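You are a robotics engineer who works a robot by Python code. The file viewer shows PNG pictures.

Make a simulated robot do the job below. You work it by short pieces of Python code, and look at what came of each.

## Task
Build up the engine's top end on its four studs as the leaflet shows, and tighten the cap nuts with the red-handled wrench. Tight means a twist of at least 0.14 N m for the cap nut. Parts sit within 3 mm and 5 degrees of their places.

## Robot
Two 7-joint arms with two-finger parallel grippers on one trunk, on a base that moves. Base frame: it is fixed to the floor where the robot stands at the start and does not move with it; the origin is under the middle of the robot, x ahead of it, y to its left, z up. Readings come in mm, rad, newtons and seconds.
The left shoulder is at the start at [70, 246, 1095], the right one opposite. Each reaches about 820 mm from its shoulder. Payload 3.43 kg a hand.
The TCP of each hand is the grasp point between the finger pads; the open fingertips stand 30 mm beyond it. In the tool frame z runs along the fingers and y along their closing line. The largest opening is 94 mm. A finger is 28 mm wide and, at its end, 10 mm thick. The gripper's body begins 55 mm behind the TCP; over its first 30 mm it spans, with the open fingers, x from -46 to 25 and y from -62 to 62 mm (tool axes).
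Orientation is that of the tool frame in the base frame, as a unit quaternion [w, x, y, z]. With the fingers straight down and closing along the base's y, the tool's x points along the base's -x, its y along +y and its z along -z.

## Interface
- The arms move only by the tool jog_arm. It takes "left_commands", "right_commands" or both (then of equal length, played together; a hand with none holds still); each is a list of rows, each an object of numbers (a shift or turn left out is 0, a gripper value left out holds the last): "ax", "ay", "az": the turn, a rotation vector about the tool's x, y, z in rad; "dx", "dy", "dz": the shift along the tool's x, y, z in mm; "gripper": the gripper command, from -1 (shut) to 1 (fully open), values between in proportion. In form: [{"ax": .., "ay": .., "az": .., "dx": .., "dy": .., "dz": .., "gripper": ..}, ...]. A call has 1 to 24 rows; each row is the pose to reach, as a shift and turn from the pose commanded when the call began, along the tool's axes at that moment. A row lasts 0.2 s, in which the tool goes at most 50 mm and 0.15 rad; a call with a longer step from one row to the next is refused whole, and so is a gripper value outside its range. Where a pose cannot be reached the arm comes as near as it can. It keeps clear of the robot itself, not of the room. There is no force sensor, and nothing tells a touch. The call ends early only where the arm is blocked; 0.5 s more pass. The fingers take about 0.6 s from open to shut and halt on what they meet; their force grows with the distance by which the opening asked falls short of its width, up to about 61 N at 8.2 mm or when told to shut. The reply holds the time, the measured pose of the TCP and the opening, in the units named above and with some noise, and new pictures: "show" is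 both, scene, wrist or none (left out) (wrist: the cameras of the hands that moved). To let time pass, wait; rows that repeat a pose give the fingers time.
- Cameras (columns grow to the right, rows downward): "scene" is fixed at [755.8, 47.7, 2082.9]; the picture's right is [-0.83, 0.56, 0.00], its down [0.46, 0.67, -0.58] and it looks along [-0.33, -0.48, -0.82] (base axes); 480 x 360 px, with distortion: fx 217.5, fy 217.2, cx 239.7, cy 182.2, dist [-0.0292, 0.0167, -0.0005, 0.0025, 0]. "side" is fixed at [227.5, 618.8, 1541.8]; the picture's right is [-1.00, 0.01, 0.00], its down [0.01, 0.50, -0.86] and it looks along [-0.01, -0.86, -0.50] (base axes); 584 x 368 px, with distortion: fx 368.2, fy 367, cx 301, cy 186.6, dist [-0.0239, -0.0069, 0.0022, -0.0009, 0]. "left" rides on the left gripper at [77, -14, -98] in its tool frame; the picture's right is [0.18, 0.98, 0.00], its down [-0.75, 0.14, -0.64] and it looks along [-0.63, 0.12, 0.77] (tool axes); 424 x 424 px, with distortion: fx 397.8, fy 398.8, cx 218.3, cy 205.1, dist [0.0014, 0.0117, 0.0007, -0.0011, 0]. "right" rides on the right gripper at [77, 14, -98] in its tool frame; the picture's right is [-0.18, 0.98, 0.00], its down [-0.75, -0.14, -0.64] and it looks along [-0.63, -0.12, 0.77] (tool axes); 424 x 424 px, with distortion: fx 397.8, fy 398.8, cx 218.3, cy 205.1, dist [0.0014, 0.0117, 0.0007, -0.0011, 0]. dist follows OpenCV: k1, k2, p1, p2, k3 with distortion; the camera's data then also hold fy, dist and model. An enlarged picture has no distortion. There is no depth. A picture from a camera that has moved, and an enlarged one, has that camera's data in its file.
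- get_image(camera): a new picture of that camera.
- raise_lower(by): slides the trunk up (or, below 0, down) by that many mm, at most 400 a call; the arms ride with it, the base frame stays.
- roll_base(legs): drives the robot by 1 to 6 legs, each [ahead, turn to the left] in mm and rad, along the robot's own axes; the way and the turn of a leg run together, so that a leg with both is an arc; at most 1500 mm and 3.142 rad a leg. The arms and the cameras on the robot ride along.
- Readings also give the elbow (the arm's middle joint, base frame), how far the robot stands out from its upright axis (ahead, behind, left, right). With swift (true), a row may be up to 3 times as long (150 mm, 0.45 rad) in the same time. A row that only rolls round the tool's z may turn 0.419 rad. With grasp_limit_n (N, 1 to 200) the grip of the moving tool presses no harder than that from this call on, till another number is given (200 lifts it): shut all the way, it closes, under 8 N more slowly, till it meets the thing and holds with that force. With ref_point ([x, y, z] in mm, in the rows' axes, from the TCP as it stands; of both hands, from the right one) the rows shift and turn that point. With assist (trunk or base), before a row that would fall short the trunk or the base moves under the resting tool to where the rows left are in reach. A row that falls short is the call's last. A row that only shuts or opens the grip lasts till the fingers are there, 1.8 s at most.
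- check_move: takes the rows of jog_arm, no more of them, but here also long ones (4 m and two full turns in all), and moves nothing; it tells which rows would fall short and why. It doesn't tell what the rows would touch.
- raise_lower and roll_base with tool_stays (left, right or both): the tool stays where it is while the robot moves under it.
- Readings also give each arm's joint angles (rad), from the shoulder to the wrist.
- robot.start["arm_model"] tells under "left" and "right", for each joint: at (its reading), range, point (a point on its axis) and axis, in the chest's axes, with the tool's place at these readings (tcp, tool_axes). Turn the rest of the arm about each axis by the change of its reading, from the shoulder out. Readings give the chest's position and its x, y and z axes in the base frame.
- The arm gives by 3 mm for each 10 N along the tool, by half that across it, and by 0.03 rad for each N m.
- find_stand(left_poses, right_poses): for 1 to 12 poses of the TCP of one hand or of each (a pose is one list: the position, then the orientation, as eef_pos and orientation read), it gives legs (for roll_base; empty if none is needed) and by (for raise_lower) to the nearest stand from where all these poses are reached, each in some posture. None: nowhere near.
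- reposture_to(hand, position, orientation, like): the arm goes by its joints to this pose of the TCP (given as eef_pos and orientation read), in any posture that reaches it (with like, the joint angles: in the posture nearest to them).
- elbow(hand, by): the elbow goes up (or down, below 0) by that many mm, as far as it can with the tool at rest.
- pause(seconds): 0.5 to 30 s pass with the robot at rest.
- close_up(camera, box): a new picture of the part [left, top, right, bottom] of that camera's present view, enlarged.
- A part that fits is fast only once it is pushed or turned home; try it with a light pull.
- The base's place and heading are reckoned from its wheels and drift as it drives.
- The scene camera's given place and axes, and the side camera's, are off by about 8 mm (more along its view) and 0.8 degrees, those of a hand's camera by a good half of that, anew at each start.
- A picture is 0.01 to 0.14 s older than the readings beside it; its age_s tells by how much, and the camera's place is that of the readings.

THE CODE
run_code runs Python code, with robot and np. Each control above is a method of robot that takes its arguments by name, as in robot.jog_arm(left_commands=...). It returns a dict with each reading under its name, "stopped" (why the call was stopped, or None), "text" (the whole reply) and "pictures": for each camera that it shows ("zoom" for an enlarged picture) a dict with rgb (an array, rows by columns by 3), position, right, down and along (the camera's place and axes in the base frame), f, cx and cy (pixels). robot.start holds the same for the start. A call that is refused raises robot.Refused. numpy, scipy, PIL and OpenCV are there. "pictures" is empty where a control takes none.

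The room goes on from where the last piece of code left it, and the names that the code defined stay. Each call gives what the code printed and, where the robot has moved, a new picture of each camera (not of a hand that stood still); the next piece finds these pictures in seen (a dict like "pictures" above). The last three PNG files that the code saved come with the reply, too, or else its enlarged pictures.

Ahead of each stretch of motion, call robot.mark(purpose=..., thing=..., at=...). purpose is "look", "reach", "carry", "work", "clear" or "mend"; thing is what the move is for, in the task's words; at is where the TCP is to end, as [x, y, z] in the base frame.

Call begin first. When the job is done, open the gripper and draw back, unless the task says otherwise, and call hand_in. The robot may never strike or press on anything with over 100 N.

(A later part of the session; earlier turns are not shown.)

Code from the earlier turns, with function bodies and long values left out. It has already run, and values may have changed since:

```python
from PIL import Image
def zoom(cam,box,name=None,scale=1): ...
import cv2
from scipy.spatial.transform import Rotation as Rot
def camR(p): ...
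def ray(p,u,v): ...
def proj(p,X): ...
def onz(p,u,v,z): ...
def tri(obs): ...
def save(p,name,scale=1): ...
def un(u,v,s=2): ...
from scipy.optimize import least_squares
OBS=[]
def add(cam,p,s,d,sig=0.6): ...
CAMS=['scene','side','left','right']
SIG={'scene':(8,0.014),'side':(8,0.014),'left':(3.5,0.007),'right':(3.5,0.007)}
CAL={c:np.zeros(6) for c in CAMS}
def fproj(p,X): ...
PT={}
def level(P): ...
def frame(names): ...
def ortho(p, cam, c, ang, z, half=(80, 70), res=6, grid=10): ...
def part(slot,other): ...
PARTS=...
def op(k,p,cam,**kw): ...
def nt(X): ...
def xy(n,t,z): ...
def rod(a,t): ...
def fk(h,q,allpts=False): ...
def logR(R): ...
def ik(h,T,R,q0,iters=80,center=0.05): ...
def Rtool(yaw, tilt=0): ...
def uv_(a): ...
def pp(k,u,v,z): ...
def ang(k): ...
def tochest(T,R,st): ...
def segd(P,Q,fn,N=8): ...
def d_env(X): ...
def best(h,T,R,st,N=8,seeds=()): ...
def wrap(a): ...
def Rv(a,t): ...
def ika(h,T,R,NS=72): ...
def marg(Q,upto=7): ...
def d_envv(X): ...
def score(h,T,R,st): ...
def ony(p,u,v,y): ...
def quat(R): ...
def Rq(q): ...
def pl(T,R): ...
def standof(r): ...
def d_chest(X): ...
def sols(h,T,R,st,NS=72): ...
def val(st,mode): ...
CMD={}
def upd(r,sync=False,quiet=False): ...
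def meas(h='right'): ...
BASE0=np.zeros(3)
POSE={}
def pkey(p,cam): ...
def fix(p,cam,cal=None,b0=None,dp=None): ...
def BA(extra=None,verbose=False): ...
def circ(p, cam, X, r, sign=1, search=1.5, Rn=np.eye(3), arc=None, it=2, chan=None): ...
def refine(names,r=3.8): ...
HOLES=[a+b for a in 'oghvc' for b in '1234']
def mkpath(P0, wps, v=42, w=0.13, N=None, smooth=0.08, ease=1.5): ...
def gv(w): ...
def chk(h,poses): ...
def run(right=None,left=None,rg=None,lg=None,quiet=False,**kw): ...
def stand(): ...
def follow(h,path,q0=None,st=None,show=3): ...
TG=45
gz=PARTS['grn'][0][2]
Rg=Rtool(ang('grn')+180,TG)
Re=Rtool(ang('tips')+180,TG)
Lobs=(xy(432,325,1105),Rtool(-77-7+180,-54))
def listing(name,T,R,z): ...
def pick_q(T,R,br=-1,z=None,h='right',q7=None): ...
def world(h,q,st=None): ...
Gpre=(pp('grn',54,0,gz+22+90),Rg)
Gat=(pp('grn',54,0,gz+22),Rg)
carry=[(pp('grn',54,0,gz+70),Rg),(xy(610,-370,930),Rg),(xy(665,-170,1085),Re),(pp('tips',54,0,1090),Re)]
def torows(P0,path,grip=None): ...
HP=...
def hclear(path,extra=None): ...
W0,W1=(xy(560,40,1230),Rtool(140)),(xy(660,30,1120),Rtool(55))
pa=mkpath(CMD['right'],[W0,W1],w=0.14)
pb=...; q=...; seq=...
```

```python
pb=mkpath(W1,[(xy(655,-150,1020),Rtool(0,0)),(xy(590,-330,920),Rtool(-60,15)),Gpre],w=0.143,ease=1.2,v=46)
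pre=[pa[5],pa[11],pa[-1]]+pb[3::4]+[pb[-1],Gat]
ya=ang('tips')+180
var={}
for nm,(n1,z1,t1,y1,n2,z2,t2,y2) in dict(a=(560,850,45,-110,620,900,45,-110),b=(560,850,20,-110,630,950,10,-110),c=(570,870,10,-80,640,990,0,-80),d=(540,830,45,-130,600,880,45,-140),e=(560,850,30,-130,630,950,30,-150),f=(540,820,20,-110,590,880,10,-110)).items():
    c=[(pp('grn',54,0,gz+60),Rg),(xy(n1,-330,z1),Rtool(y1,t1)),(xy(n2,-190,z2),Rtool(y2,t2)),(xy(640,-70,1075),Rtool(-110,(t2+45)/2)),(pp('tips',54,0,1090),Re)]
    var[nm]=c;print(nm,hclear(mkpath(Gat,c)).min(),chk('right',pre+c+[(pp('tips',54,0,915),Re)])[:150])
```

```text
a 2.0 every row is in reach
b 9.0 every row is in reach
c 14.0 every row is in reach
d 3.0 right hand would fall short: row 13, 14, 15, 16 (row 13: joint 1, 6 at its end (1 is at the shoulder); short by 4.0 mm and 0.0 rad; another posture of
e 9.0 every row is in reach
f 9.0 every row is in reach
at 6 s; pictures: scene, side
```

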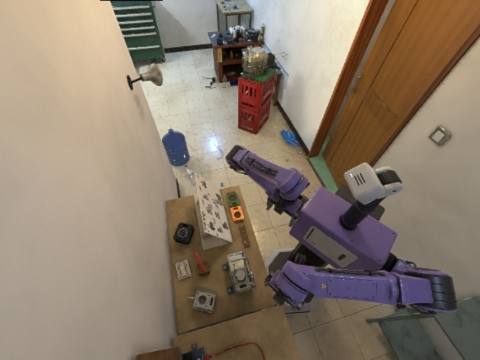

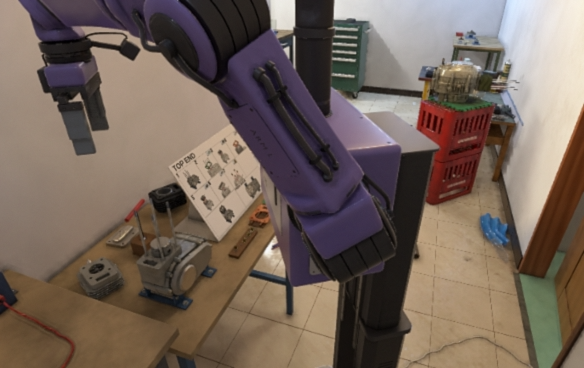

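```python
W0,W1=(xy(545,40,1240),Rtool(140)),(xy(645,90,1135),Rtool(52))
pa=mkpath(CMD['right'],[W0,W1],w=0.14);print(len(pa),hclear(pa))
pb=mkpath(W1,[(xy(655,-40,1105),Rtool(20,0)),(xy(650,-160,1015),Rtool(-10,0)),(xy(585,-330,915),Rtool(-62,15)),Gpre],w=0.143,ease=1.2,v=46);print(len(pb),hclear(pb))
t=chk('right',[pa[5],pa[11],pa[-1]]+pb[3::4]+[pb[-1],Gat]+var['b']+[(pp('tips',54,0,915),Re)]);print(t)
pL=mkpath(CMD['left'],[Lobs],N=len(pa))
if t.startswith('every'):
    r=run(right=pa,left=pL)
```

```text
20 [322. 304. 284. 260. 236. 213. 193. 178. 168. 158. 149. 140. 131. 122. 115. 105.  95.  85.  77.  74.]
23 [71. 64. 56. 48. 39. 52. 61. 55. 57. 63. 53. 47. 42. 38. 35. 35. 38. 41. 46. 50. 54. 60. 62.]
every row is in reach
right t 10.4 pos [ 637.  -136.2 1135.7] err [ 0.1 -0.2  0.7] rot err deg [-0.05  0.36 -0.05] w 93.9 q [2.044, 1.061, 1.262, 2.026, 1.206, 1.918, -0.361] elbow nt [ 600. -245. 1321.] chest z 1250.0
left t 10.4 pos [ 519.   155.1 1105.8] err [ 1.9 -2.5  0.8] rot err deg [ 0.11 -0.13 -0.2 ] w 94.1 q [1.808, 1.122, 1.21, 2.164, -0.51, -0.887, -0.876] elbow nt [  59.  574. 1276.] chest z 1250.0
at 10 s; pictures: scene, right, left, side
```

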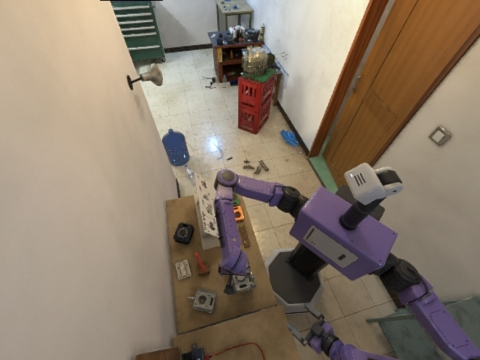

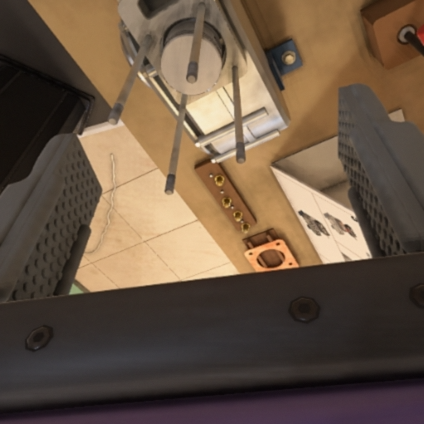

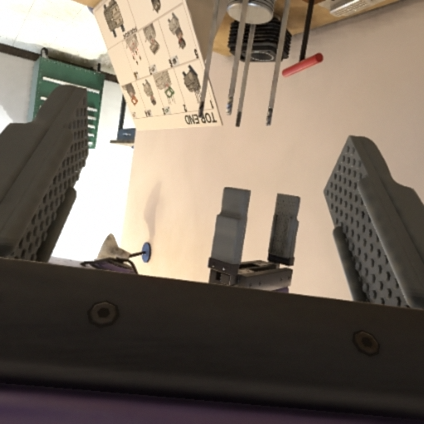

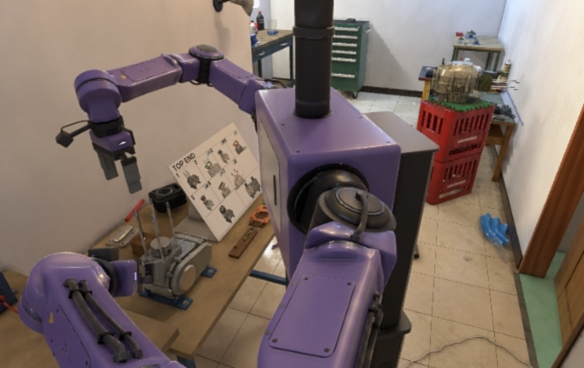

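```python
R6=zoom('right',[100,0,310,210]);save(R6,'a.png',2.5)
R7=zoom('right',[190,140,320,270]);save(R7,'b.png',2.5)
L4=zoom('left',[190,0,330,140]);save(L4,'c.png',2.5)
```

```text
at 10 s; pictures: a.png, b.png, c.png
```

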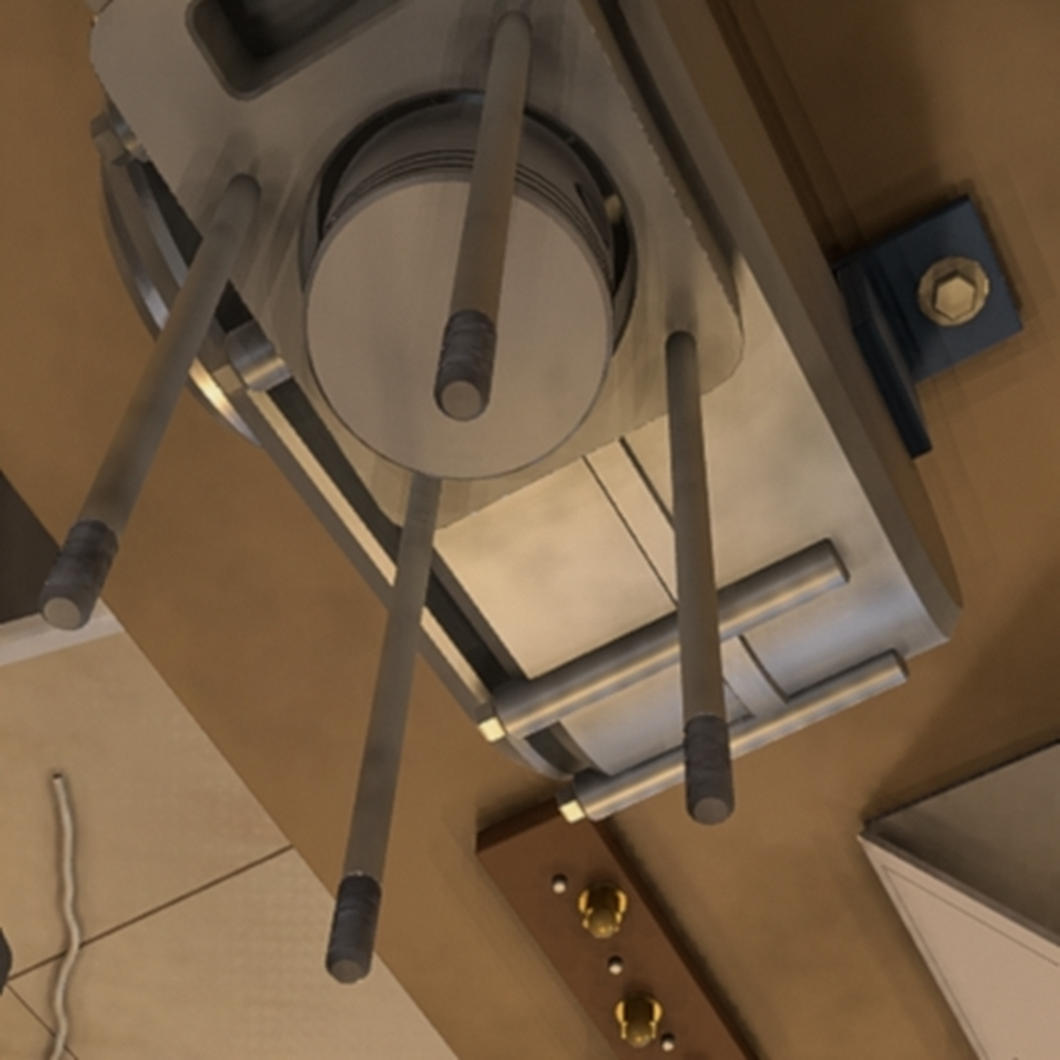

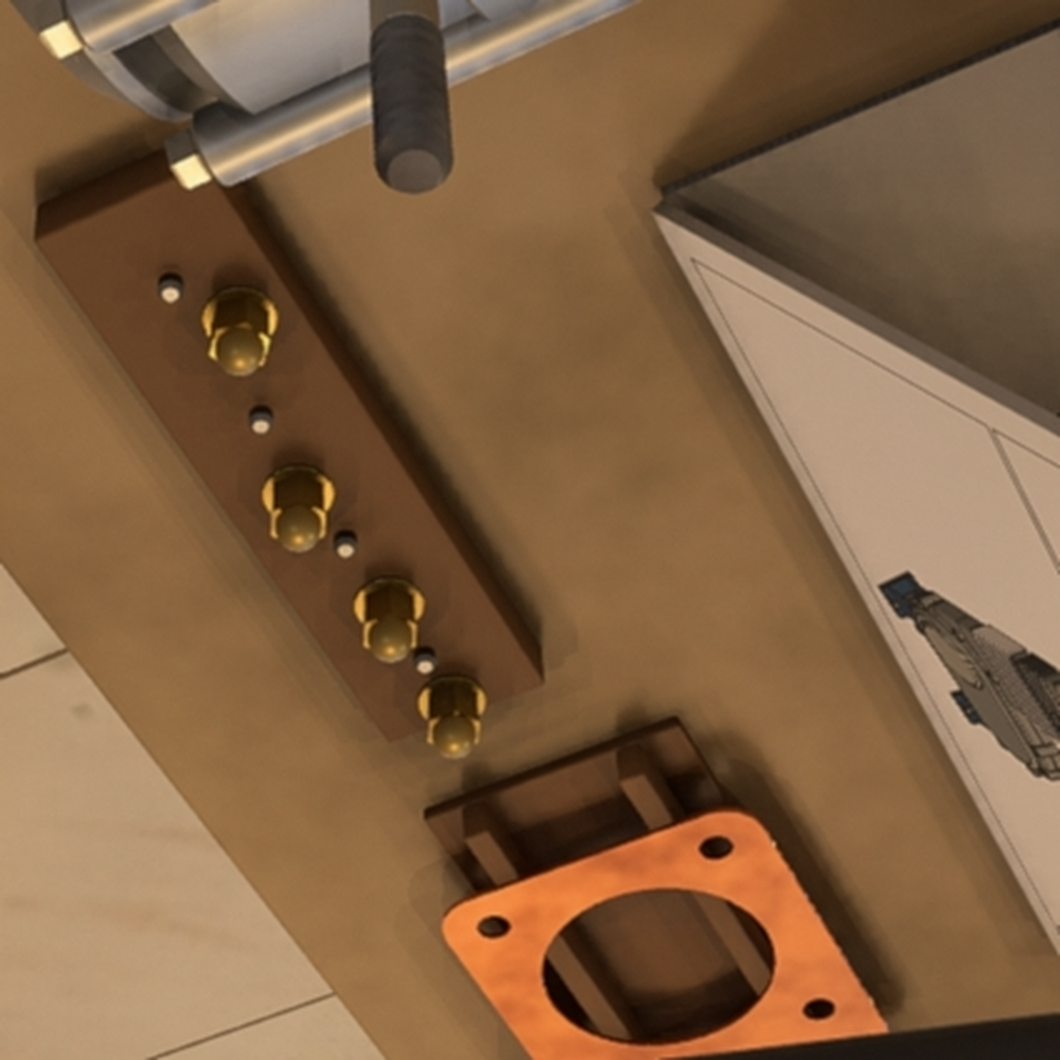

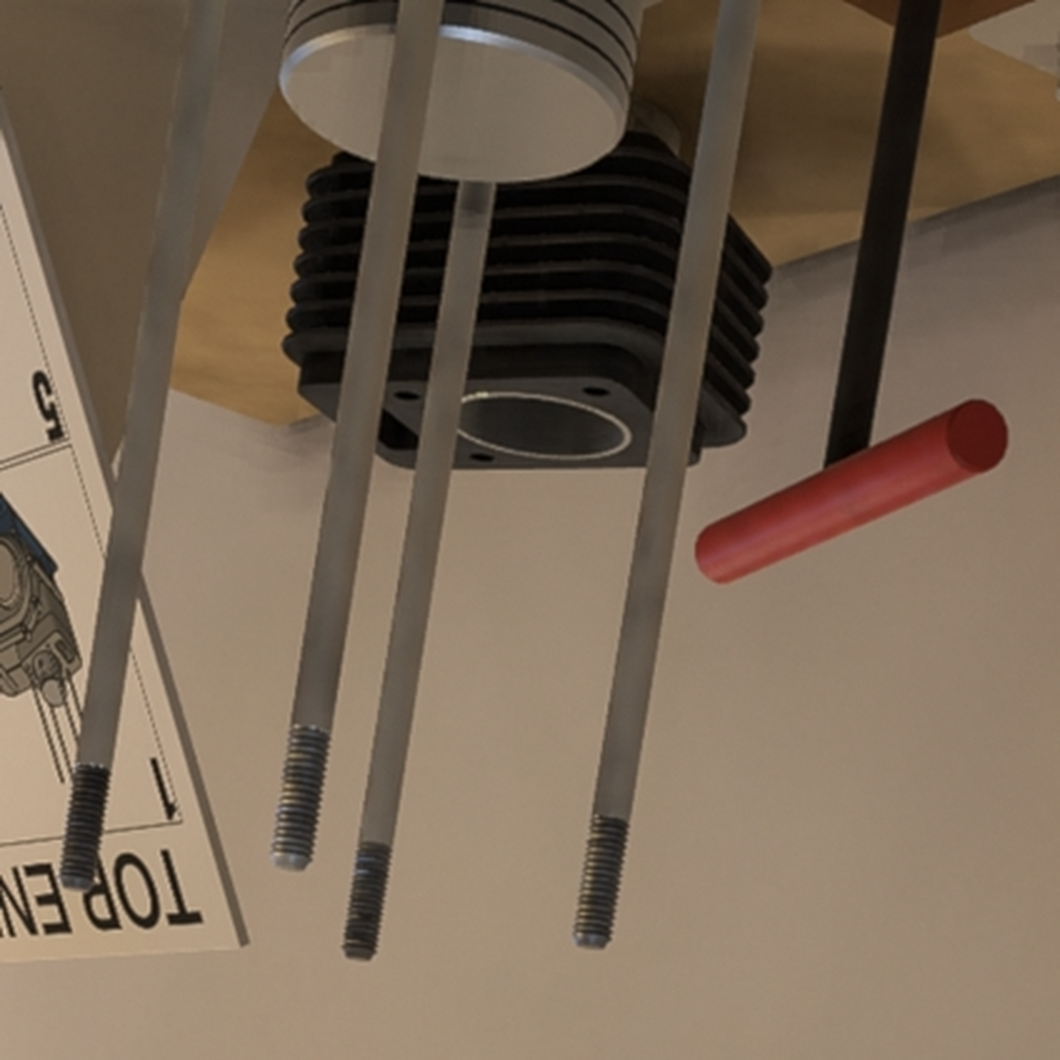

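```python
OBS[:]=[(o[:5]+(1.2,) if o[2][0] in 'tbkn' or o[2] in('BL','TL') else o) for o in OBS]
add('right',R6,2.5,dict(t1=(63,611),t2=(460,399),t3=(346,968),t4=(710,809)),0.4)
add('right',R6,2.5,dict(b1=(243,191),b2=(513,27),b4=(680,345),fFR=(954,297)),1.0)
add('right',R7,2.5,dict(t4=(412,171),p4=(170,293),p3=(261,425),p2=(346,549),p1=(425,666),o2=(493,927),o1=(716,847),o4=(819,1009)),0.5)
add('left',L4,2.5,dict(t3=(76,888),t1=(290,866),t4=(359,958),t2=(592,946),c2=(595,391),c3=(407,396),c4=(483,457),w2=(977,435)),0.5)
refine(HOLES)
BA(level)
print({k:PT[k].round(1) for k in ('t1','t2','t3','t4','w1','w2')})
```

```text
kept side v4 [-0.66  0.14] 2.84 0.28
rms 0.47397476495442276 base0 [ 0.089 -0.781] 0.13102167286009186
scene [ 0.3 -4.7 -6. ] [0.27 1.14 0.08] sd [1.9 2.2 3.3] [0.07 0.09 0.1 ]
side [ 2.3 -1.6  0.4] [-0.45 -0.05 -0.26] sd [1.6 1.7 2.9] [0.06 0.09 0.08]
left [ 0.5 -2.4 -1.3] [-0.28  0.06 -0.3 ] sd [0.9 1.5 1.2] [0.08 0.12 0.08]
right [ 4.7 -0.9 -1.3] [ 0.23 -0.25 -0.09] sd [0.6 1.  1.6] [0.06 0.08 0.09]
pose corr [('l', [0.2, 0.3, 0.4], [0.01, -0.0, 0.02]), ('l', [-0.3, -0.0, -0.4], [-0.01, 0.01, -0.03]), ('l', [0.0, 0.1, -0.1], [0.02, 0.0, -0.0]), ('r', [-0.2, -0.3, 0.1], [-0.03, 0.01, -0.03]), ('r', [0.1, -0.1, 0.2], [-0.03, -0.02, -0.03]), ('r', [0.3, -0.4, -0.4], [-0.04, -0.06, 0.07])]
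eng [ 591.  -150.3  885.2] 69.85 58.31 52.28
tips [ 590.7 -150.4 1030.6] 69.97 58.28 52.17
org [ 357.9 -509.5  749.7] -110.06 58.37 52.18
bar [ 728.5 -572.1  817. ] -138.3 58.29 52.32
head [ 813.1 -184.7  789.4] 135.54 58.27 52.31
cov [ 832.6 -386.3  744.5] -103.94 58.18 52.63
grn [ 309.6 -641.6  749.7] 69.94 58.26 52.31
{'t1': array([ 576.2, -114. , 1030.6]), 't2': array([ 625.2, -132. , 1030.5]), 't3': array([ 556.4, -168.6, 1030.6]), 't4': array([ 605.2, -186.9, 1030.5]), 'w1': array([ 722.7, -383.5,  899. ]), 'w2': array([ 733.3, -275.8,  897.4])}
at 10 s; pictures: none, as the robot has not moved
```

```python
def toolpose(p,h):
    # tool pose implied by a hand camera's stated place
    s=1 if h=='right' else -1
    al=np.array([-77,-14*s,95.]);al=np.array([-0.6305,-0.1172*s,0.7673]);ri=np.array([-0.1827*s,0.9831,0]);al/=np.linalg.norm(al);ri-=al*(ri@al);ri/=np.linalg.norm(ri)
    Rc=np.array([ri,np.cross(al,ri),al]).T
    U,_,Vt=np.linalg.svd(camR(p).T);R=U@Vt@Rc.T
    return np.array(p['position'])-R@np.array([77,14.2*s,-97.8]),R
def draw(p,cam,polys,s=2.5,col=(0,255,0),q=None,im=None):
    q=q or fix(p,cam)
    if im is None: im=np.array(Image.fromarray(p['rgb']).resize((int(p['rgb'].shape[1]*s),int(p['rgb'].shape[0]*s)),Image.LANCZOS))
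    for P in polys:
        uv=(fproj(q,np.array(P,float))+0.5)*s-0.5
        if len(uv)==1: cv2.circle(im,tuple((uv[0]*16).astype(int)),32,col,-1,cv2.LINE_AA,4)
        else: cv2.polylines(im,[np.clip(uv*16,-1e6,1e6).astype(np.int32)],False,col,1,cv2.LINE_AA,4)
    return im
def fingers(T,R,w):
    out=[]
    for sg in (-1,1):
        for y in (w/2,w/2+10): out.append([T+R@np.array(a) for a in [(14,sg*y,-20),(14,sg*y,30),(-14,sg*y,30),(-14,sg*y,-20)]])
    return out
T,R=toolpose(R6,'right');print(T,meas()[0],np.degrees(logR(R@meas()[1].T)))
a=zoom('right',[0,115,140,255]);b=zoom('right',[284,70,424,210]);c=zoom('left',[190,165,320,295])
save(np.hstack([draw(a,'right',fingers(T,R,93.9),2),draw(b,'right',fingers(T,R,93.9),2)]),'a.png')
save(draw(c,'left',fingers(T,R,93.9),2.5),'b.png')
d=zoom('side',[50,60,190,200]);save(draw(d,'side',fingers(T,R,93.9)+[[T+R@x] for x in HP]+[[T+R@np.array([77,14,-98])]],2),'c.png')
```

```text
[ 635.192 -137.027 1137.071] [ 637.  -136.2 1135.7] [-0.19   0.179 -0.059]
at 10 s; pictures: a.png, b.png, c.png
```

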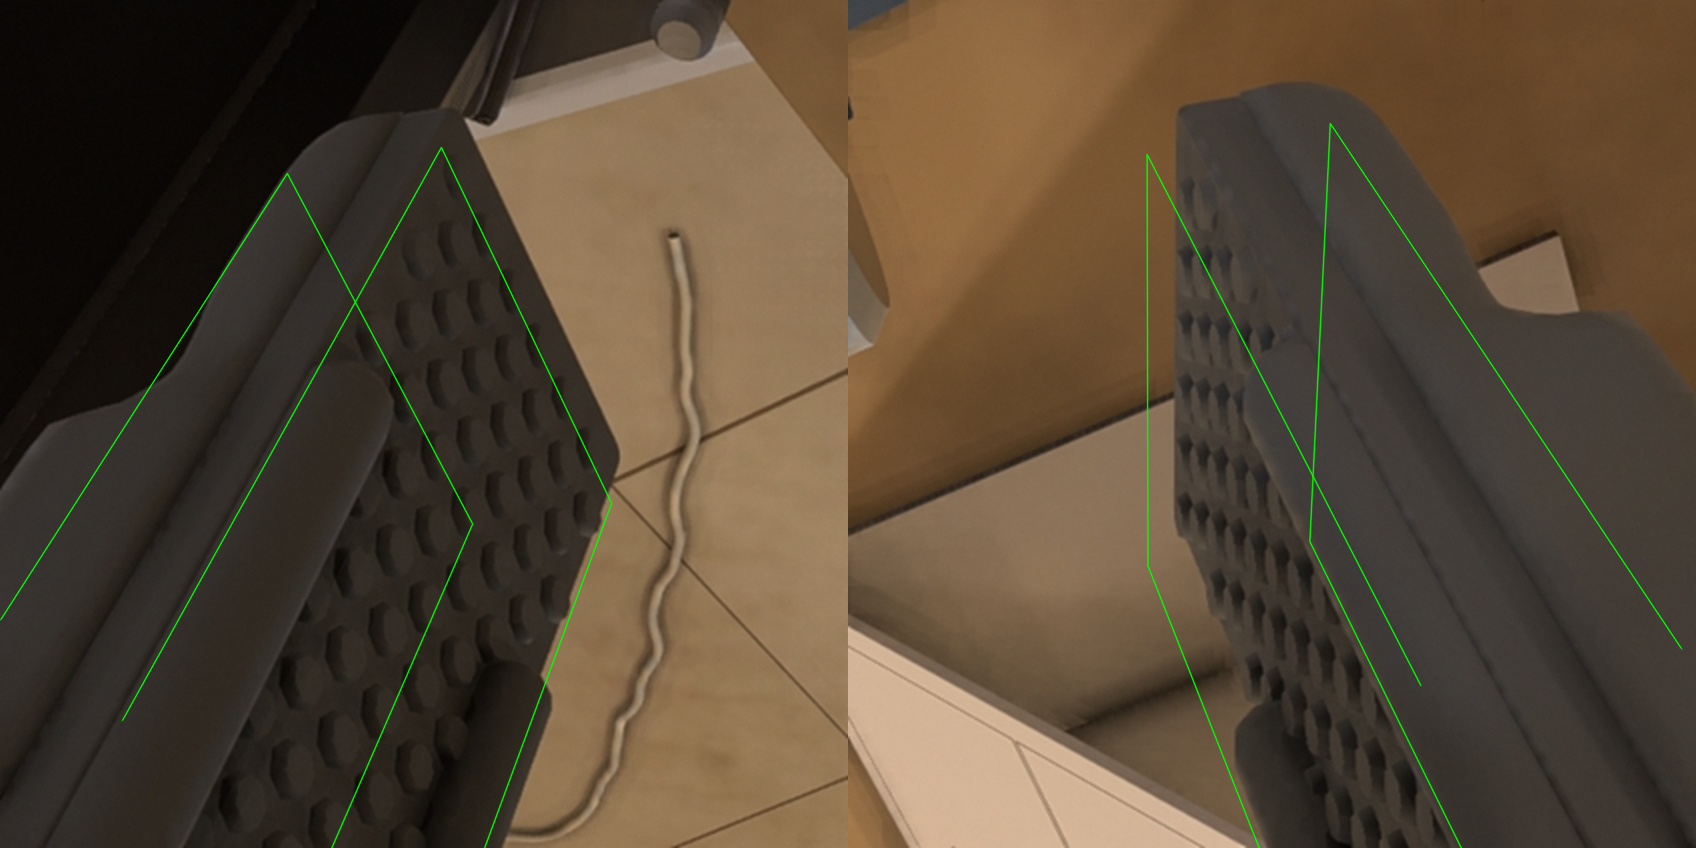

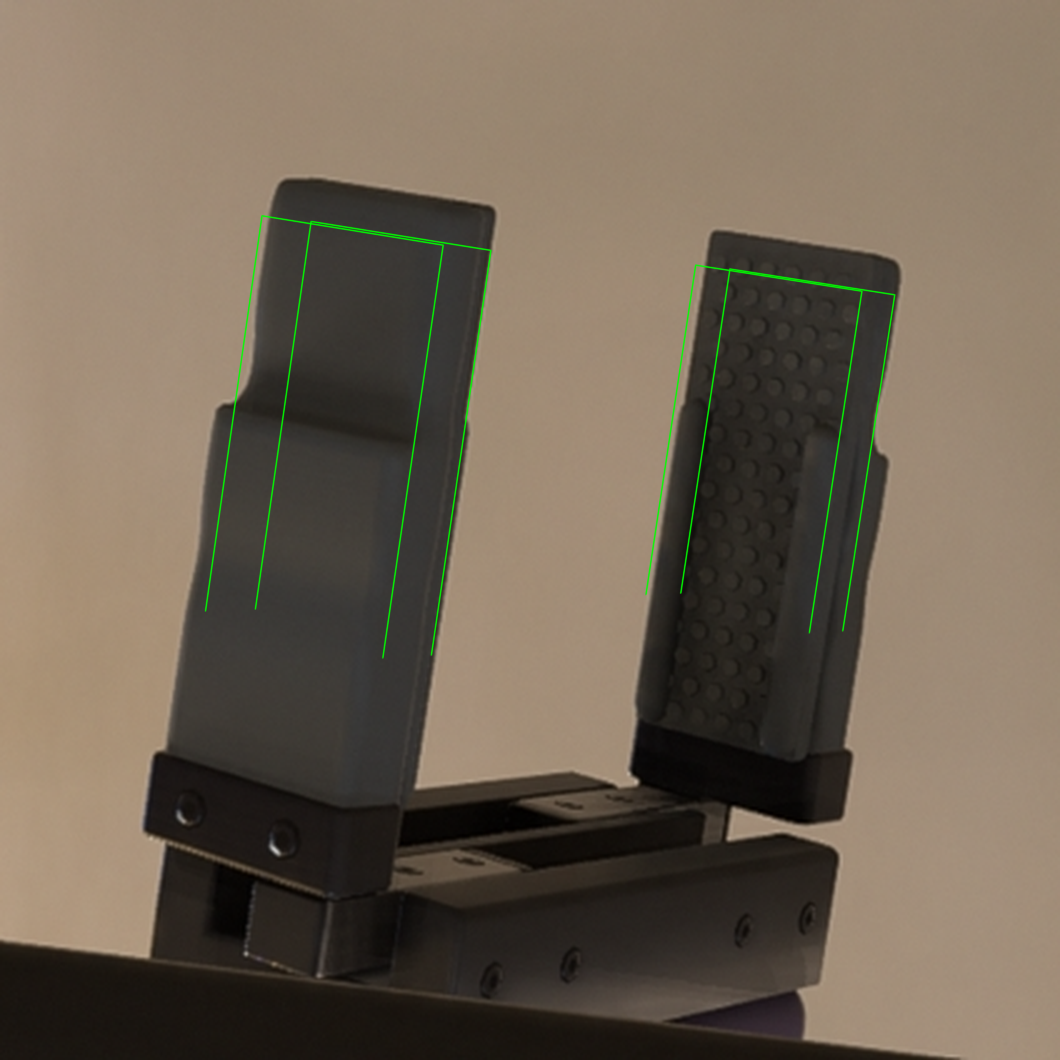

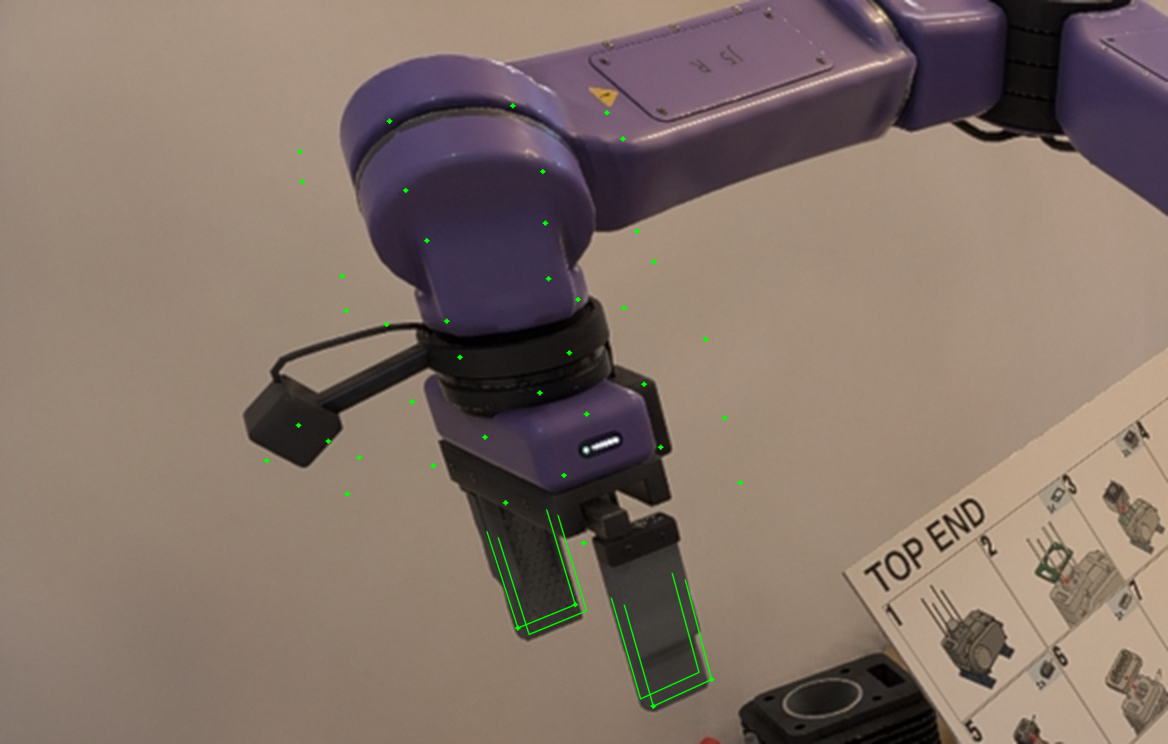

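```python
FA,FB,FC=a,b,c
la=zoom('left',[0,70,140,210]);lb=zoom('left',[284,120,424,260])
Tl,Rl=toolpose(L4,'left')
save(np.hstack([draw(la,'left',fingers(Tl,Rl,94.1),2),draw(lb,'left',fingers(Tl,Rl,94.1),2)]),'a.png')
for sg in (-1,1):
    for x in (-14,14): print(sg,x,(fproj(fix(FC,'left'),T+R@np.array([x,sg*47,30]))[0]+.5)*2.5)
print(Tl,meas('left')[0],np.degrees(logR(Rl@meas('left')[1].T)))
```

```text
-1 -14 [310.9   221.423]
-1 14 [490.747 250.373]
1 -14 [695.88 265.16]
1 14 [862.152 291.237]
[ 517.579  156.603 1104.796] [ 519.   155.1 1105.8] [0.1   0.035 0.274]
at 10 s; pictures: a.png
```

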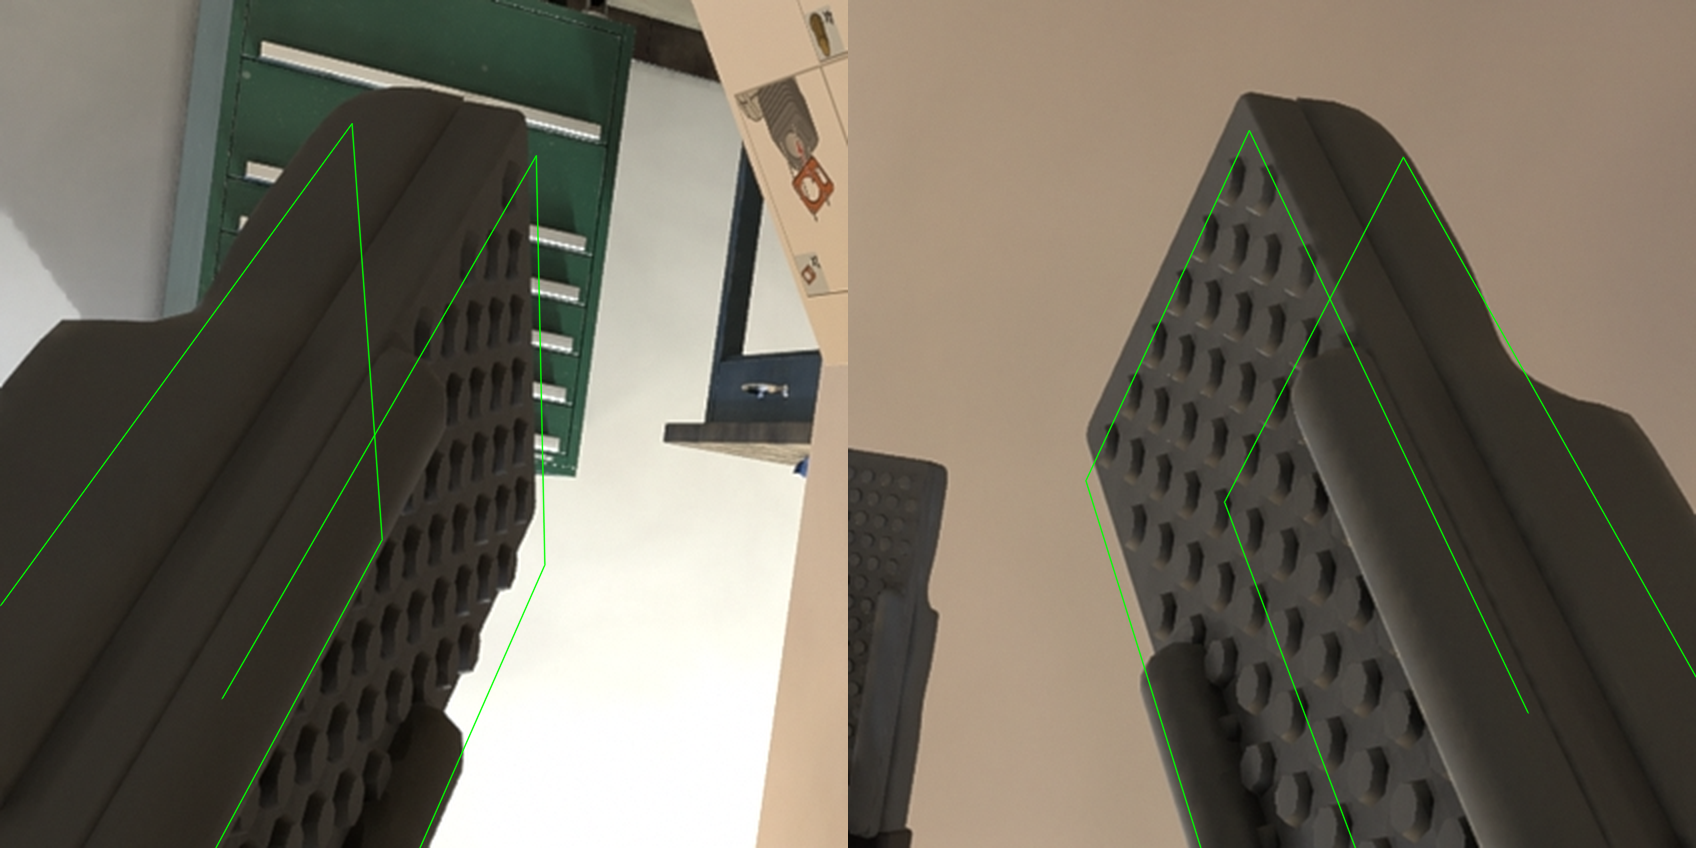

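```python
FING=np.array([14.,0.,32.])
TOBS=[]
def addf(cam,p,s,h,ph,w,d,sig=1.2):
    for (sx,sy),(u,v) in d.items(): TOBS.append((cam,p,h,ph,w,sx,sy,*un(u,v,s),sig))
addf('right',FA,2,'right',FA,93.9,{(1,-1):(462,105),(-1,-1):(622,455)})
addf('right',FB,2,'right',FB,93.9,{(1,1):(330,103),(-1,1):(326,528)})
addf('left',la,2,'left',la,94.1,{(1,-1):(524,110),(-1,-1):(537,512)})
addf('left',lb,2,'left',lb,94.1,{(1,1):(397,89),(-1,1):(237,433)})
addf('left',FC,2.5,'right',R6,93.9,{(-1,1):(711,229),(1,1):(874,254),(1,-1):(497,206)})
def toolpose0(p,h):
    s=1 if h=='right' else -1
    al=np.array([-0.6305,-0.1172*s,0.7673]);ri=np.array([-0.1827*s,0.9831,0]);al/=np.linalg.norm(al);ri-=al*(ri@al);ri/=np.linalg.norm(ri)
    Rc=np.array([ri,np.cross(al,ri),al]).T
    U,_,Vt=np.linalg.svd(camR(p).T);R=U@Vt@Rc.T
    return np.array([77,14.3*s,-97.9]),R
def toolpose(p,h,dp=None):
    if '_tp' not in p: p['_tp']=toolpose0(p,h)
    c,R=p['_tp'];pos=np.array(p['position'])
    dp=POSE.get(pkey(p,h)) if dp is None else dp
    if dp is not None: R=cv2.Rodrigues(np.array(dp[3:],float))[0]@R;pos=pos+dp[:3]
    return pos-R@c,R
PSIG=(0.5,0.001)
from scipy.sparse import lil_matrix
def BA(extra=None,verbose=False,pose=False):
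    names=sorted({o[2] for o in OBS})
    names=[n for n in names if len({tuple(np.round(o[1]['position']/10)) for o in OBS if o[2]==n})>=2]
    X0=[tri([(fix(o[1],o[0]),o[3],o[4]) for o in OBS if o[2]==n])[0] for n in names]
    idx={n:i for i,n in enumerate(names)}
    groups={}
    for o in OBS:
        if o[2] in idx: groups.setdefault(id(o[1]),[]).append(o)
    pk=sorted({pkey(g[0][1],g[0][0]) for g in groups.values() if g[0][0] in('left','right')}|{pkey(o[3],o[2]) for o in TOBS}|{pkey(o[1],o[0]) for o in TOBS if o[0] in('left','right')});NP=30+6*len(pk)
    G_=[(g[0][0],g[0][1],[idx[o[2]] for o in g],np.array([[o[3],o[4]] for o in g]),np.array([[o[5]] for o in g]),pk.index(pkey(g[0][1],g[0][0])) if g[0][0] in('left','right') else None) for g in groups.values()]
    TK=[(pk.index(pkey(o[1],o[0])) if o[0] in('left','right') else None,pk.index(pkey(o[3],o[2]))) for o in TOBS]
    def res(x):
        cal={c:x[6*i:6*i+6] for i,c in enumerate(CAMS)};X=x[NP:].reshape(-1,3);D=x[30:NP].reshape(-1,6);r=[];Fg=x[27:30]
        for cam,p,ii,uv,sg,k in G_:
            q=fix(p,cam,cal[cam],x[24:27],None if k is None else D[k])
            r.append(((fproj(q,X[ii])-uv)/sg).ravel())
        for (cam,p,h,ph,w,sx,sy,u,v,sg),(k,k2) in zip(TOBS,TK):
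            T,R=toolpose(ph,h,D[k2]);q=fix(p,cam,cal[cam],x[24:27],None if k is None else D[k])
            r.append((fproj(q,T+R@np.array([sx*Fg[0],sy*(w/2+Fg[1]),Fg[2]]))[0]-[u,v])/sg)
        for c in CAMS: r.append(cal[c][:3]/SIG[c][0]);r.append(cal[c][3:]/SIG[c][1])
        r.append(x[24:27]/np.array([5,5,0.01]));r.append((D[:,:3]/PSIG[0]).ravel());r.append((D[:,3:]/PSIG[1]).ravel());r.append((Fg-[14,0,30])/np.array([1,1,3]))
        if extra: r.append(np.array(extra({n:X[i] for n,i in idx.items()})))
        return np.concatenate(r)
    x0=np.concatenate([CAL[c] for c in CAMS]+[BASE0,FING]+[POSE.get(k,np.zeros(6)) for k in pk]+X0)
    s=least_squares(res,x0,loss='soft_l1',f_scale=2,x_scale='jac',max_nfev=12)
    for i,c in enumerate(CAMS): CAL[c]=s.x[6*i:6*i+6].copy()
    BASE0[:]=s.x[24:27];FING[:]=s.x[27:30]
    for i,k in enumerate(pk): POSE[k]=s.x[30+6*i:36+6*i].copy()
    X=s.x[NP:].reshape(-1,3)
    for n,i in idx.items(): PT[n]=X[i].copy()
    r=res(s.x);k=0
    for g in groups.values():
        for o in g:
            if np.hypot(*r[k:k+2])>3.5: print('big',o[0],o[2],r[k:k+2].round(1))
            k+=2
    cov=np.linalg.pinv(s.jac.T@s.jac);sd=np.sqrt(np.diag(cov))
    print('rms',np.sqrt(np.mean(r[:k]**2)),'finger res',np.abs(r[k:k+2*len(TOBS)]).max().round(1),'FING',FING.round(2),sd[27:30].round(2))
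    for i,c in enumerate(CAMS): print(c,CAL[c][:3].round(1),np.degrees(CAL[c][3:]).round(2),'sd',sd[6*i:6*i+3].round(1),np.degrees(sd[6*i+3:6*i+6]).round(2))
    if pose: print('pose corr',[(k[0][0],POSE[k][:3].round(1).tolist(),np.degrees(POSE[k][3:]).round(2).tolist()) for k in pk])
    if verbose:
        for n in names: print(n,PT[n].round(1))
    if 'g3' not in idx: PT['g3']=PT['g2']+PT['g4']-PT['g1']
    PARTS.update(eng=part(['b1','b2'],['b3','b4']),tips=part(['t1','t2'],['t3','t4']),org=part(['o3','o4'],['o1','o2']),bar=part(['c3','c4'],['c1','c2']),head=part(['h2','h3'],['h1','h4']),cov=part(['v3','v4'],['v1','v2']),grn=part(['g1','g2'],['g3','g4']))
    for k,v in PARTS.items(): print(k,v[0].round(1),np.degrees(v[1]).round(2),v[2].round(2),v[3].round(2))
BA(level,pose=True)
gz=PARTS['grn'][0][2];Rg=Rtool(ang('grn')+180,TG)
Gpre=(pp('grn',56,0,gz+25+80),Rg)
pb=mkpath(CMD['right'],[(xy(655,-40,1110),Rtool(20,0)),(xy(650,-160,1020),Rtool(-10,0)),(xy(585,-330,920),Rtool(-62,15)),Gpre],w=0.143,ease=1.2,v=46);print(len(pb),hclear(pb))
t=chk('right',pb);print(t)
if t.startswith('every'): r=run(right=pb)
```

```text
rms 0.4647446869792851 finger res 5.7 FING [13.98  1.4  34.64] [0.1  0.22 1.26]
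scene [ 0.5 -4.6 -3.9] [0.23 1.14 0.05] sd [1.9 2.1 2.5] [0.08 0.08 0.08]
side [ 2.1 -1.8  2.1] [-0.46 -0.07 -0.26] sd [1.4 1.3 2.1] [0.05 0.07 0.07]
left [ 0.6 -2.5 -1.4] [-0.3   0.08 -0.29] sd [0.2 0.8 1.1] [0.07 0.08 0.06]
right [ 4.  -0.8 -0.6] [ 0.23 -0.21 -0.12] sd [0.2 0.8 1.1] [0.06 0.06 0.06]
pose corr [('l', [0.2, 0.1, 0.4], [0.01, 0.0, 0.03]), ('l', [-0.5, -0.1, -0.4], [-0.01, -0.0, -0.04]), ('l', [0.0, 0.1, -0.2], [0.02, 0.01, -0.01]), ('r', [-0.2, -0.1, 0.2], [0.0, 0.0, -0.03]), ('r', [-0.0, 0.2, 0.2], [-0.01, -0.01, -0.02]), ('r', [0.6, -0.4, -0.5], [-0.02, -0.05, 0.04])]
eng [ 590.8 -150.   885.8] 69.86 58.17 52.14
tips [ 590.6 -150.1 1030.7] 69.96 58.13 52.03
org [ 358.3 -508.3  750.5] -110.06 58.2 52.07
bar [ 728.1 -570.6  817.8] -138.32 58.15 52.18
head [ 812.4 -184.1  790.4] 135.56 58.15 52.22
cov [ 831.9 -385.2  745.5] -103.92 58.05 52.51
grn [ 310.2 -640.1  750.5] 69.95 58.11 52.2
23 [71. 65. 59. 52. 44. 53. 64. 58. 59. 65. 56. 49. 44. 40. 38. 38. 40. 43. 48. 52. 56. 60. 63.]
every row is in reach
right t 15.6 pos [ 329.6 -589.3  857.7] err [ 0.2 -1.8  2.2] rot err deg [-0.07  0.19  0.05] w 93.9 q [1.473, 2.292, 0.698, 2.128, -0.105, 1.618, 2.049] elbow nt [ 319. -414. 1245.] chest z 1247.3
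at 16 s; pictures: scene, right, side
```

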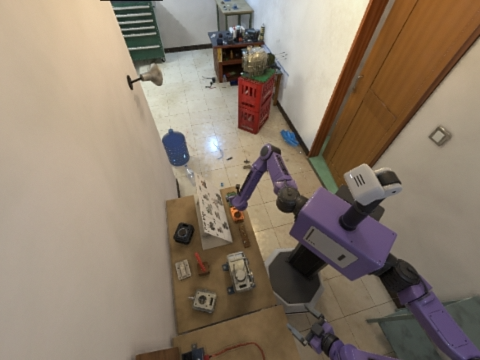

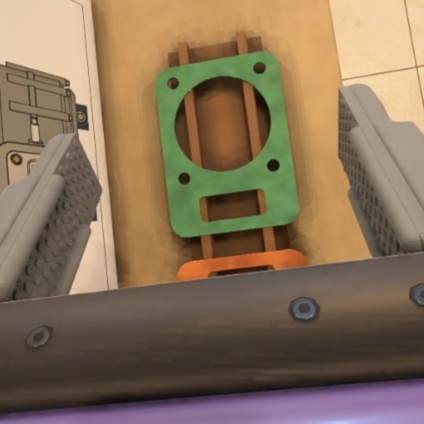

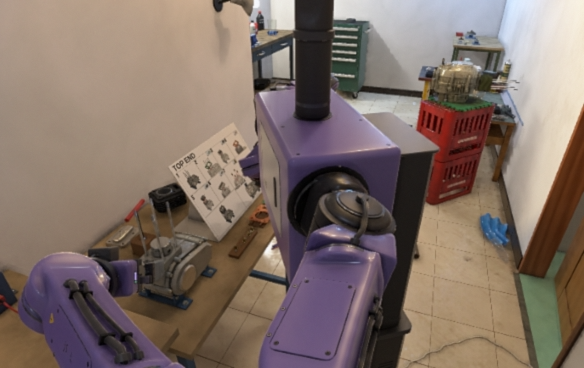

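```python
def auto(p,cam,names,r=3.8,sig=0.4,search=2.5,pts=None):
    q=fix(p,cam)
    for n in names:
        X=(pts or PT)[n];X2,rr,e=circ(p,cam,X,r,search=search,it=3);uv=fproj(q,X2)[0]
        print(n,(X2-X).round(2),round(rr,2),round(e,3))
        if e<0.15 and abs(rr-r)<0.4: OBS.append((cam,p,n,uv[0],uv[1],sig))
        else: print('  skipped')
R8=zoom('right',[125,30,335,240]);save(R8,'a.png',2.5)
auto(R8,'right',['g1','g2','g3','g4'])
BA(level,pose=True)
print(toolpose(R8,'right')[0],meas()[0],CMD['right'][0])
save(op('grn',R8,'right',res=7),'b.png')
```

```text
g1 [-0.29 -1.78  0.  ] 4.19 0.109
g2 [ 1.66 -2.89  0.  ] 3.63 0.026
g3 [ 1.34 -3.66  0.  ] 3.69 0.016
g4 [ 1.26 -2.78  0.  ] 2.66 0.108
  skipped
big scene g2 [-4.6 -0.2]
big scene g3 [-5.3 -1.5]
rms 0.6374293609691623 finger res 5.8 FING [13.98  1.41 34.62] [0.09 0.21 1.04]
scene [ 0.3 -4.7 -4.1] [0.24 1.14 0.03] sd [1.9 2.  1.7] [0.07 0.07 0.08]
side [ 2.1 -1.9  2.1] [-0.46 -0.07 -0.26] sd [1.3 1.2 1.5] [0.05 0.05 0.06]
left [ 0.6 -2.5 -1.4] [-0.31  0.08 -0.29] sd [0.2 0.6 0.8] [0.07 0.08 0.06]
right [ 4.  -0.8 -0.6] [ 0.22 -0.21 -0.12] sd [0.2 0.6 0.8] [0.06 0.06 0.06]
pose corr [('l', [0.2, 0.1, 0.3], [0.01, 0.0, 0.04]), ('l', [-0.5, -0.1, -0.4], [-0.02, -0.01, -0.04]), ('l', [0.0, 0.1, -0.2], [0.02, 0.01, -0.01]), ('r', [-0.3, -0.1, 0.3], [0.0, 0.01, -0.03]), ('r', [-0.1, 0.2, 0.2], [-0.01, -0.01, -0.02]), ('r', [-0.3, 0.8, -0.0], [0.09, 0.03, -0.02]), ('r', [0.6, -0.5, -0.5], [-0.02, -0.05, 0.05])]
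eng [ 590.8 -150.   885.8] 69.86 58.18 52.16
tips [ 590.6 -150.2 1030.7] 69.96 58.14 52.04
org [ 358.3 -508.6  750.3] -110.03 58.24 52.04
bar [ 728.2 -570.8  817.7] -138.3 58.17 52.2
head [ 812.3 -184.1  790.4] 135.56 58.16 52.22
cov [ 831.9 -385.2  745.5] -103.91 58.06 52.53
grn [ 310.4 -641.6  749.6] 70.17 58.68 50.38
[ 329.995 -588.124  855.333] [ 329.6 -589.3  857.7] [ 329.357 -587.471  855.508]
at 16 s; pictures: a.png, b.png
```

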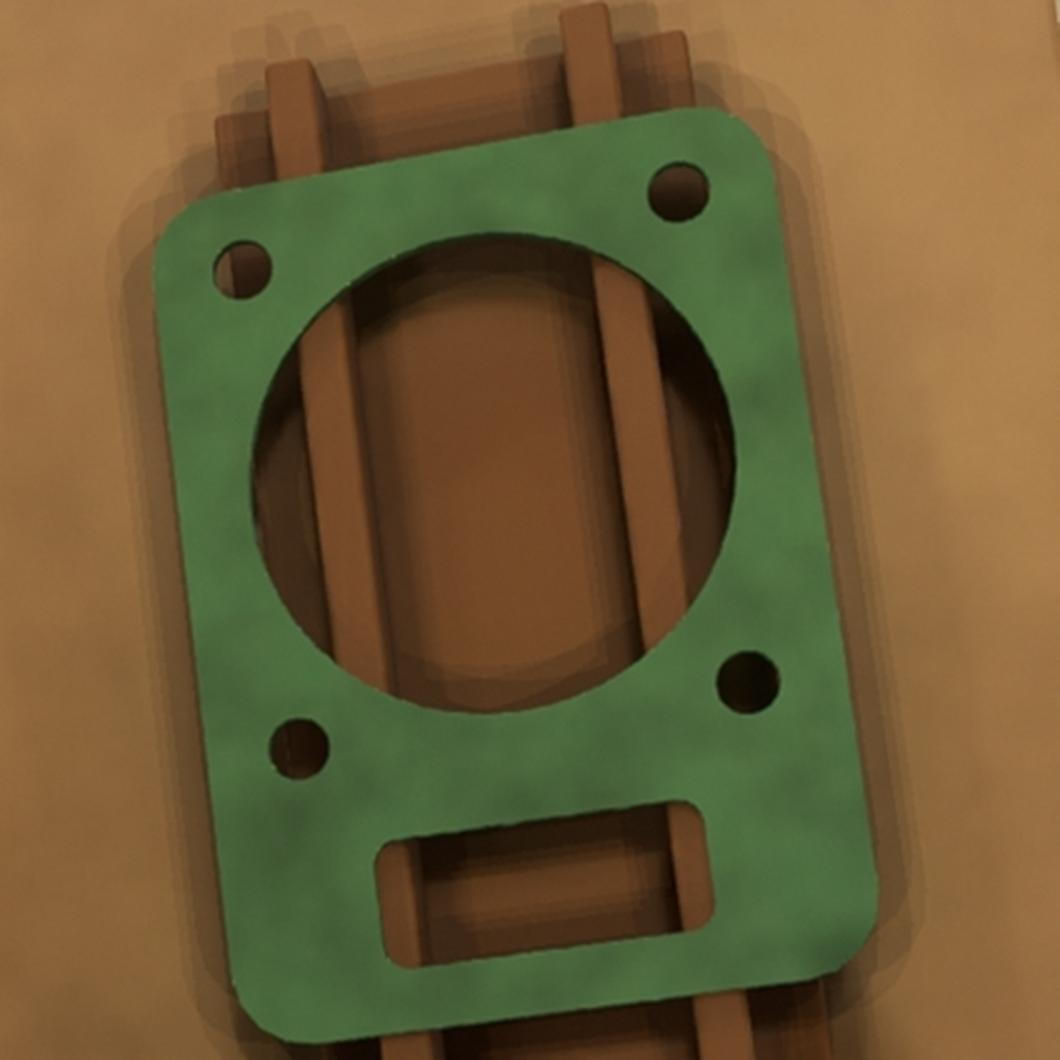

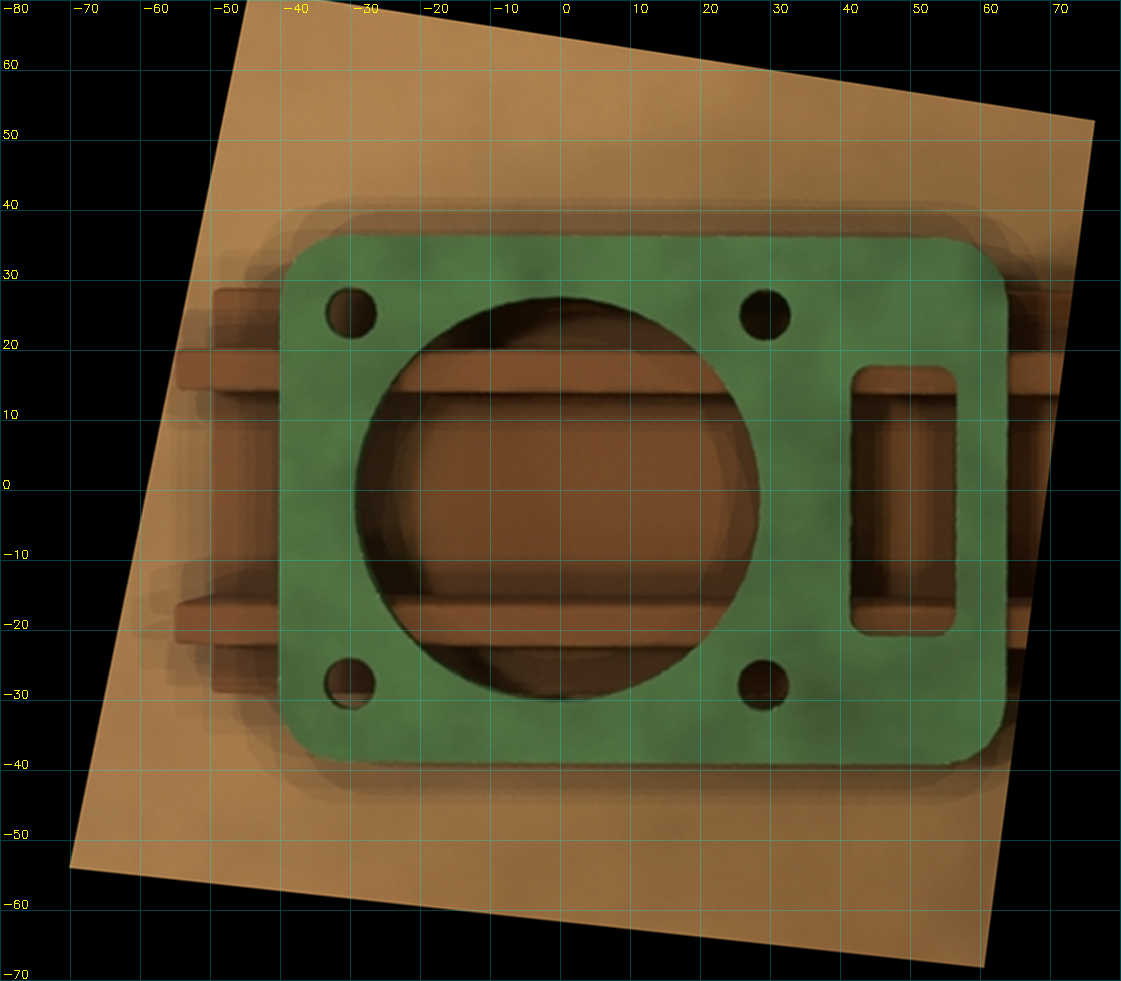

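```python
OBS[:]=[o for o in OBS if o[1] is not R8]
def seed(p,cam,s,d,z,r=3.7,sig=0.4,chan=None,store=True,sign=1,search=1.2):
    q=fix(p,cam);out={}
    for n,(u,v) in d.items():
        X=onz(q,*un(u,v,s),z);X2,rr,e=circ(p,cam,X,r,chan=chan,sign=sign,search=search);uv=fproj(q,X2)[0];out[n]=uv
        print(n,X2.round(2),(X2-X).round(2),round(rr,2),round(e,3))
        if store: OBS.append((cam,p,n,uv[0],uv[1],sig))
    return out
uvg=seed(R8,'right',2.5,dict(g1=(299,748),g2=(748,682),g3=(678,191),g4=(242,270)),750,chan=(-1,1,0))
PAT=[58.2,52.1]
def level2(P):
    r=level(P)
    Ls=[];Ws=[]
    for a,b,c,d in (('t1','t2','t4','t3'),('o4','o3','o2','o1'),('g1','g2','g3','g4'),('h2','h3','h4','h1'),('v3','v4','v1','v2'),('c3','c4','c1','c2')):
        n=np.linalg.norm
        Ws+=[n(P[a]-P[b]),n(P[c]-P[d])];Ls+=[n(P[b]-P[c]),n(P[a]-P[d])];r.append((n(P[a]-P[c])-n(P[b]-P[d]))/0.08)
    PAT[:]=[np.mean(Ls),np.mean(Ws)]
    return r+list((np.array(Ls)-np.mean(Ls))/0.05)+list((np.array(Ws)-np.mean(Ws))/0.05)
BA(level2,pose=True);print(PAT)
```

```text
g1 [ 346.37 -623.62  750.  ] [0.05 0.12 0.  ] 3.52 0.048
g2 [ 296.8 -605.5  750. ] [0.06 0.04 0.  ] 3.54 0.049
g3 [ 276.56 -660.79  750.  ] [0.08 0.28 0.  ] 3.46 0.054
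g4 [ 326.17 -678.94  750.  ] [-0.01  0.13  0.  ] 3.52 0.069
rms 0.48927774748753783 finger res 5.4 FING [13.97  1.36 34.19] [0.09 0.18 1.  ]
scene [ 0.3 -4.7 -4.4] [ 0.26  1.12 -0.  ] sd [1.8 2.  1.8] [0.07 0.07 0.08]
side [ 2.2 -2.3  2.4] [-0.43 -0.09 -0.3 ] sd [1.3 1.2 1.5] [0.05 0.06 0.06]
left [ 0.6 -2.3 -1.7] [-0.32  0.09 -0.3 ] sd [0.2 0.6 0.8] [0.07 0.08 0.06]
right [ 3.9 -0.7 -0.7] [ 0.2  -0.18 -0.16] sd [0.2 0.6 0.7] [0.05 0.06 0.06]
pose corr [('l', [0.3, 0.1, 0.4], [-0.0, 0.01, 0.05]), ('l', [-0.7, -0.1, -0.3], [-0.03, -0.02, -0.03]), ('l', [-0.0, -0.1, -0.2], [0.0, 0.02, -0.01]), ('r', [-0.3, -0.1, 0.4], [-0.01, 0.0, -0.03]), ('r', [-0.1, 0.0, 0.3], [-0.03, 0.0, -0.03]), ('r', [-1.3, 1.2, -1.1], [0.07, 0.04, -0.01]), ('r', [0.8, -0.5, -0.4], [-0.04, -0.04, 0.05])]
eng [ 590.8 -150.3  886.4] 69.87 58.19 52.2
tips [ 590.7 -150.4 1031.2] 69.93 58.16 52.14
org [ 358.7 -508.9  751.4] -110.06 58.17 52.15
bar [ 728.5 -570.8  818.5] -138.28 58.17 52.15
head [ 812.3 -184.2  791. ] 135.57 58.17 52.16
cov [ 832.  -385.3  746.2] -103.89 58.16 52.16
grn [ 310.6 -640.9  751.4] 69.96 58.17 52.16
[np.float64(58.165527286833935), np.float64(52.154892376152965)]
at 16 s; pictures: none, as the robot has not moved
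```

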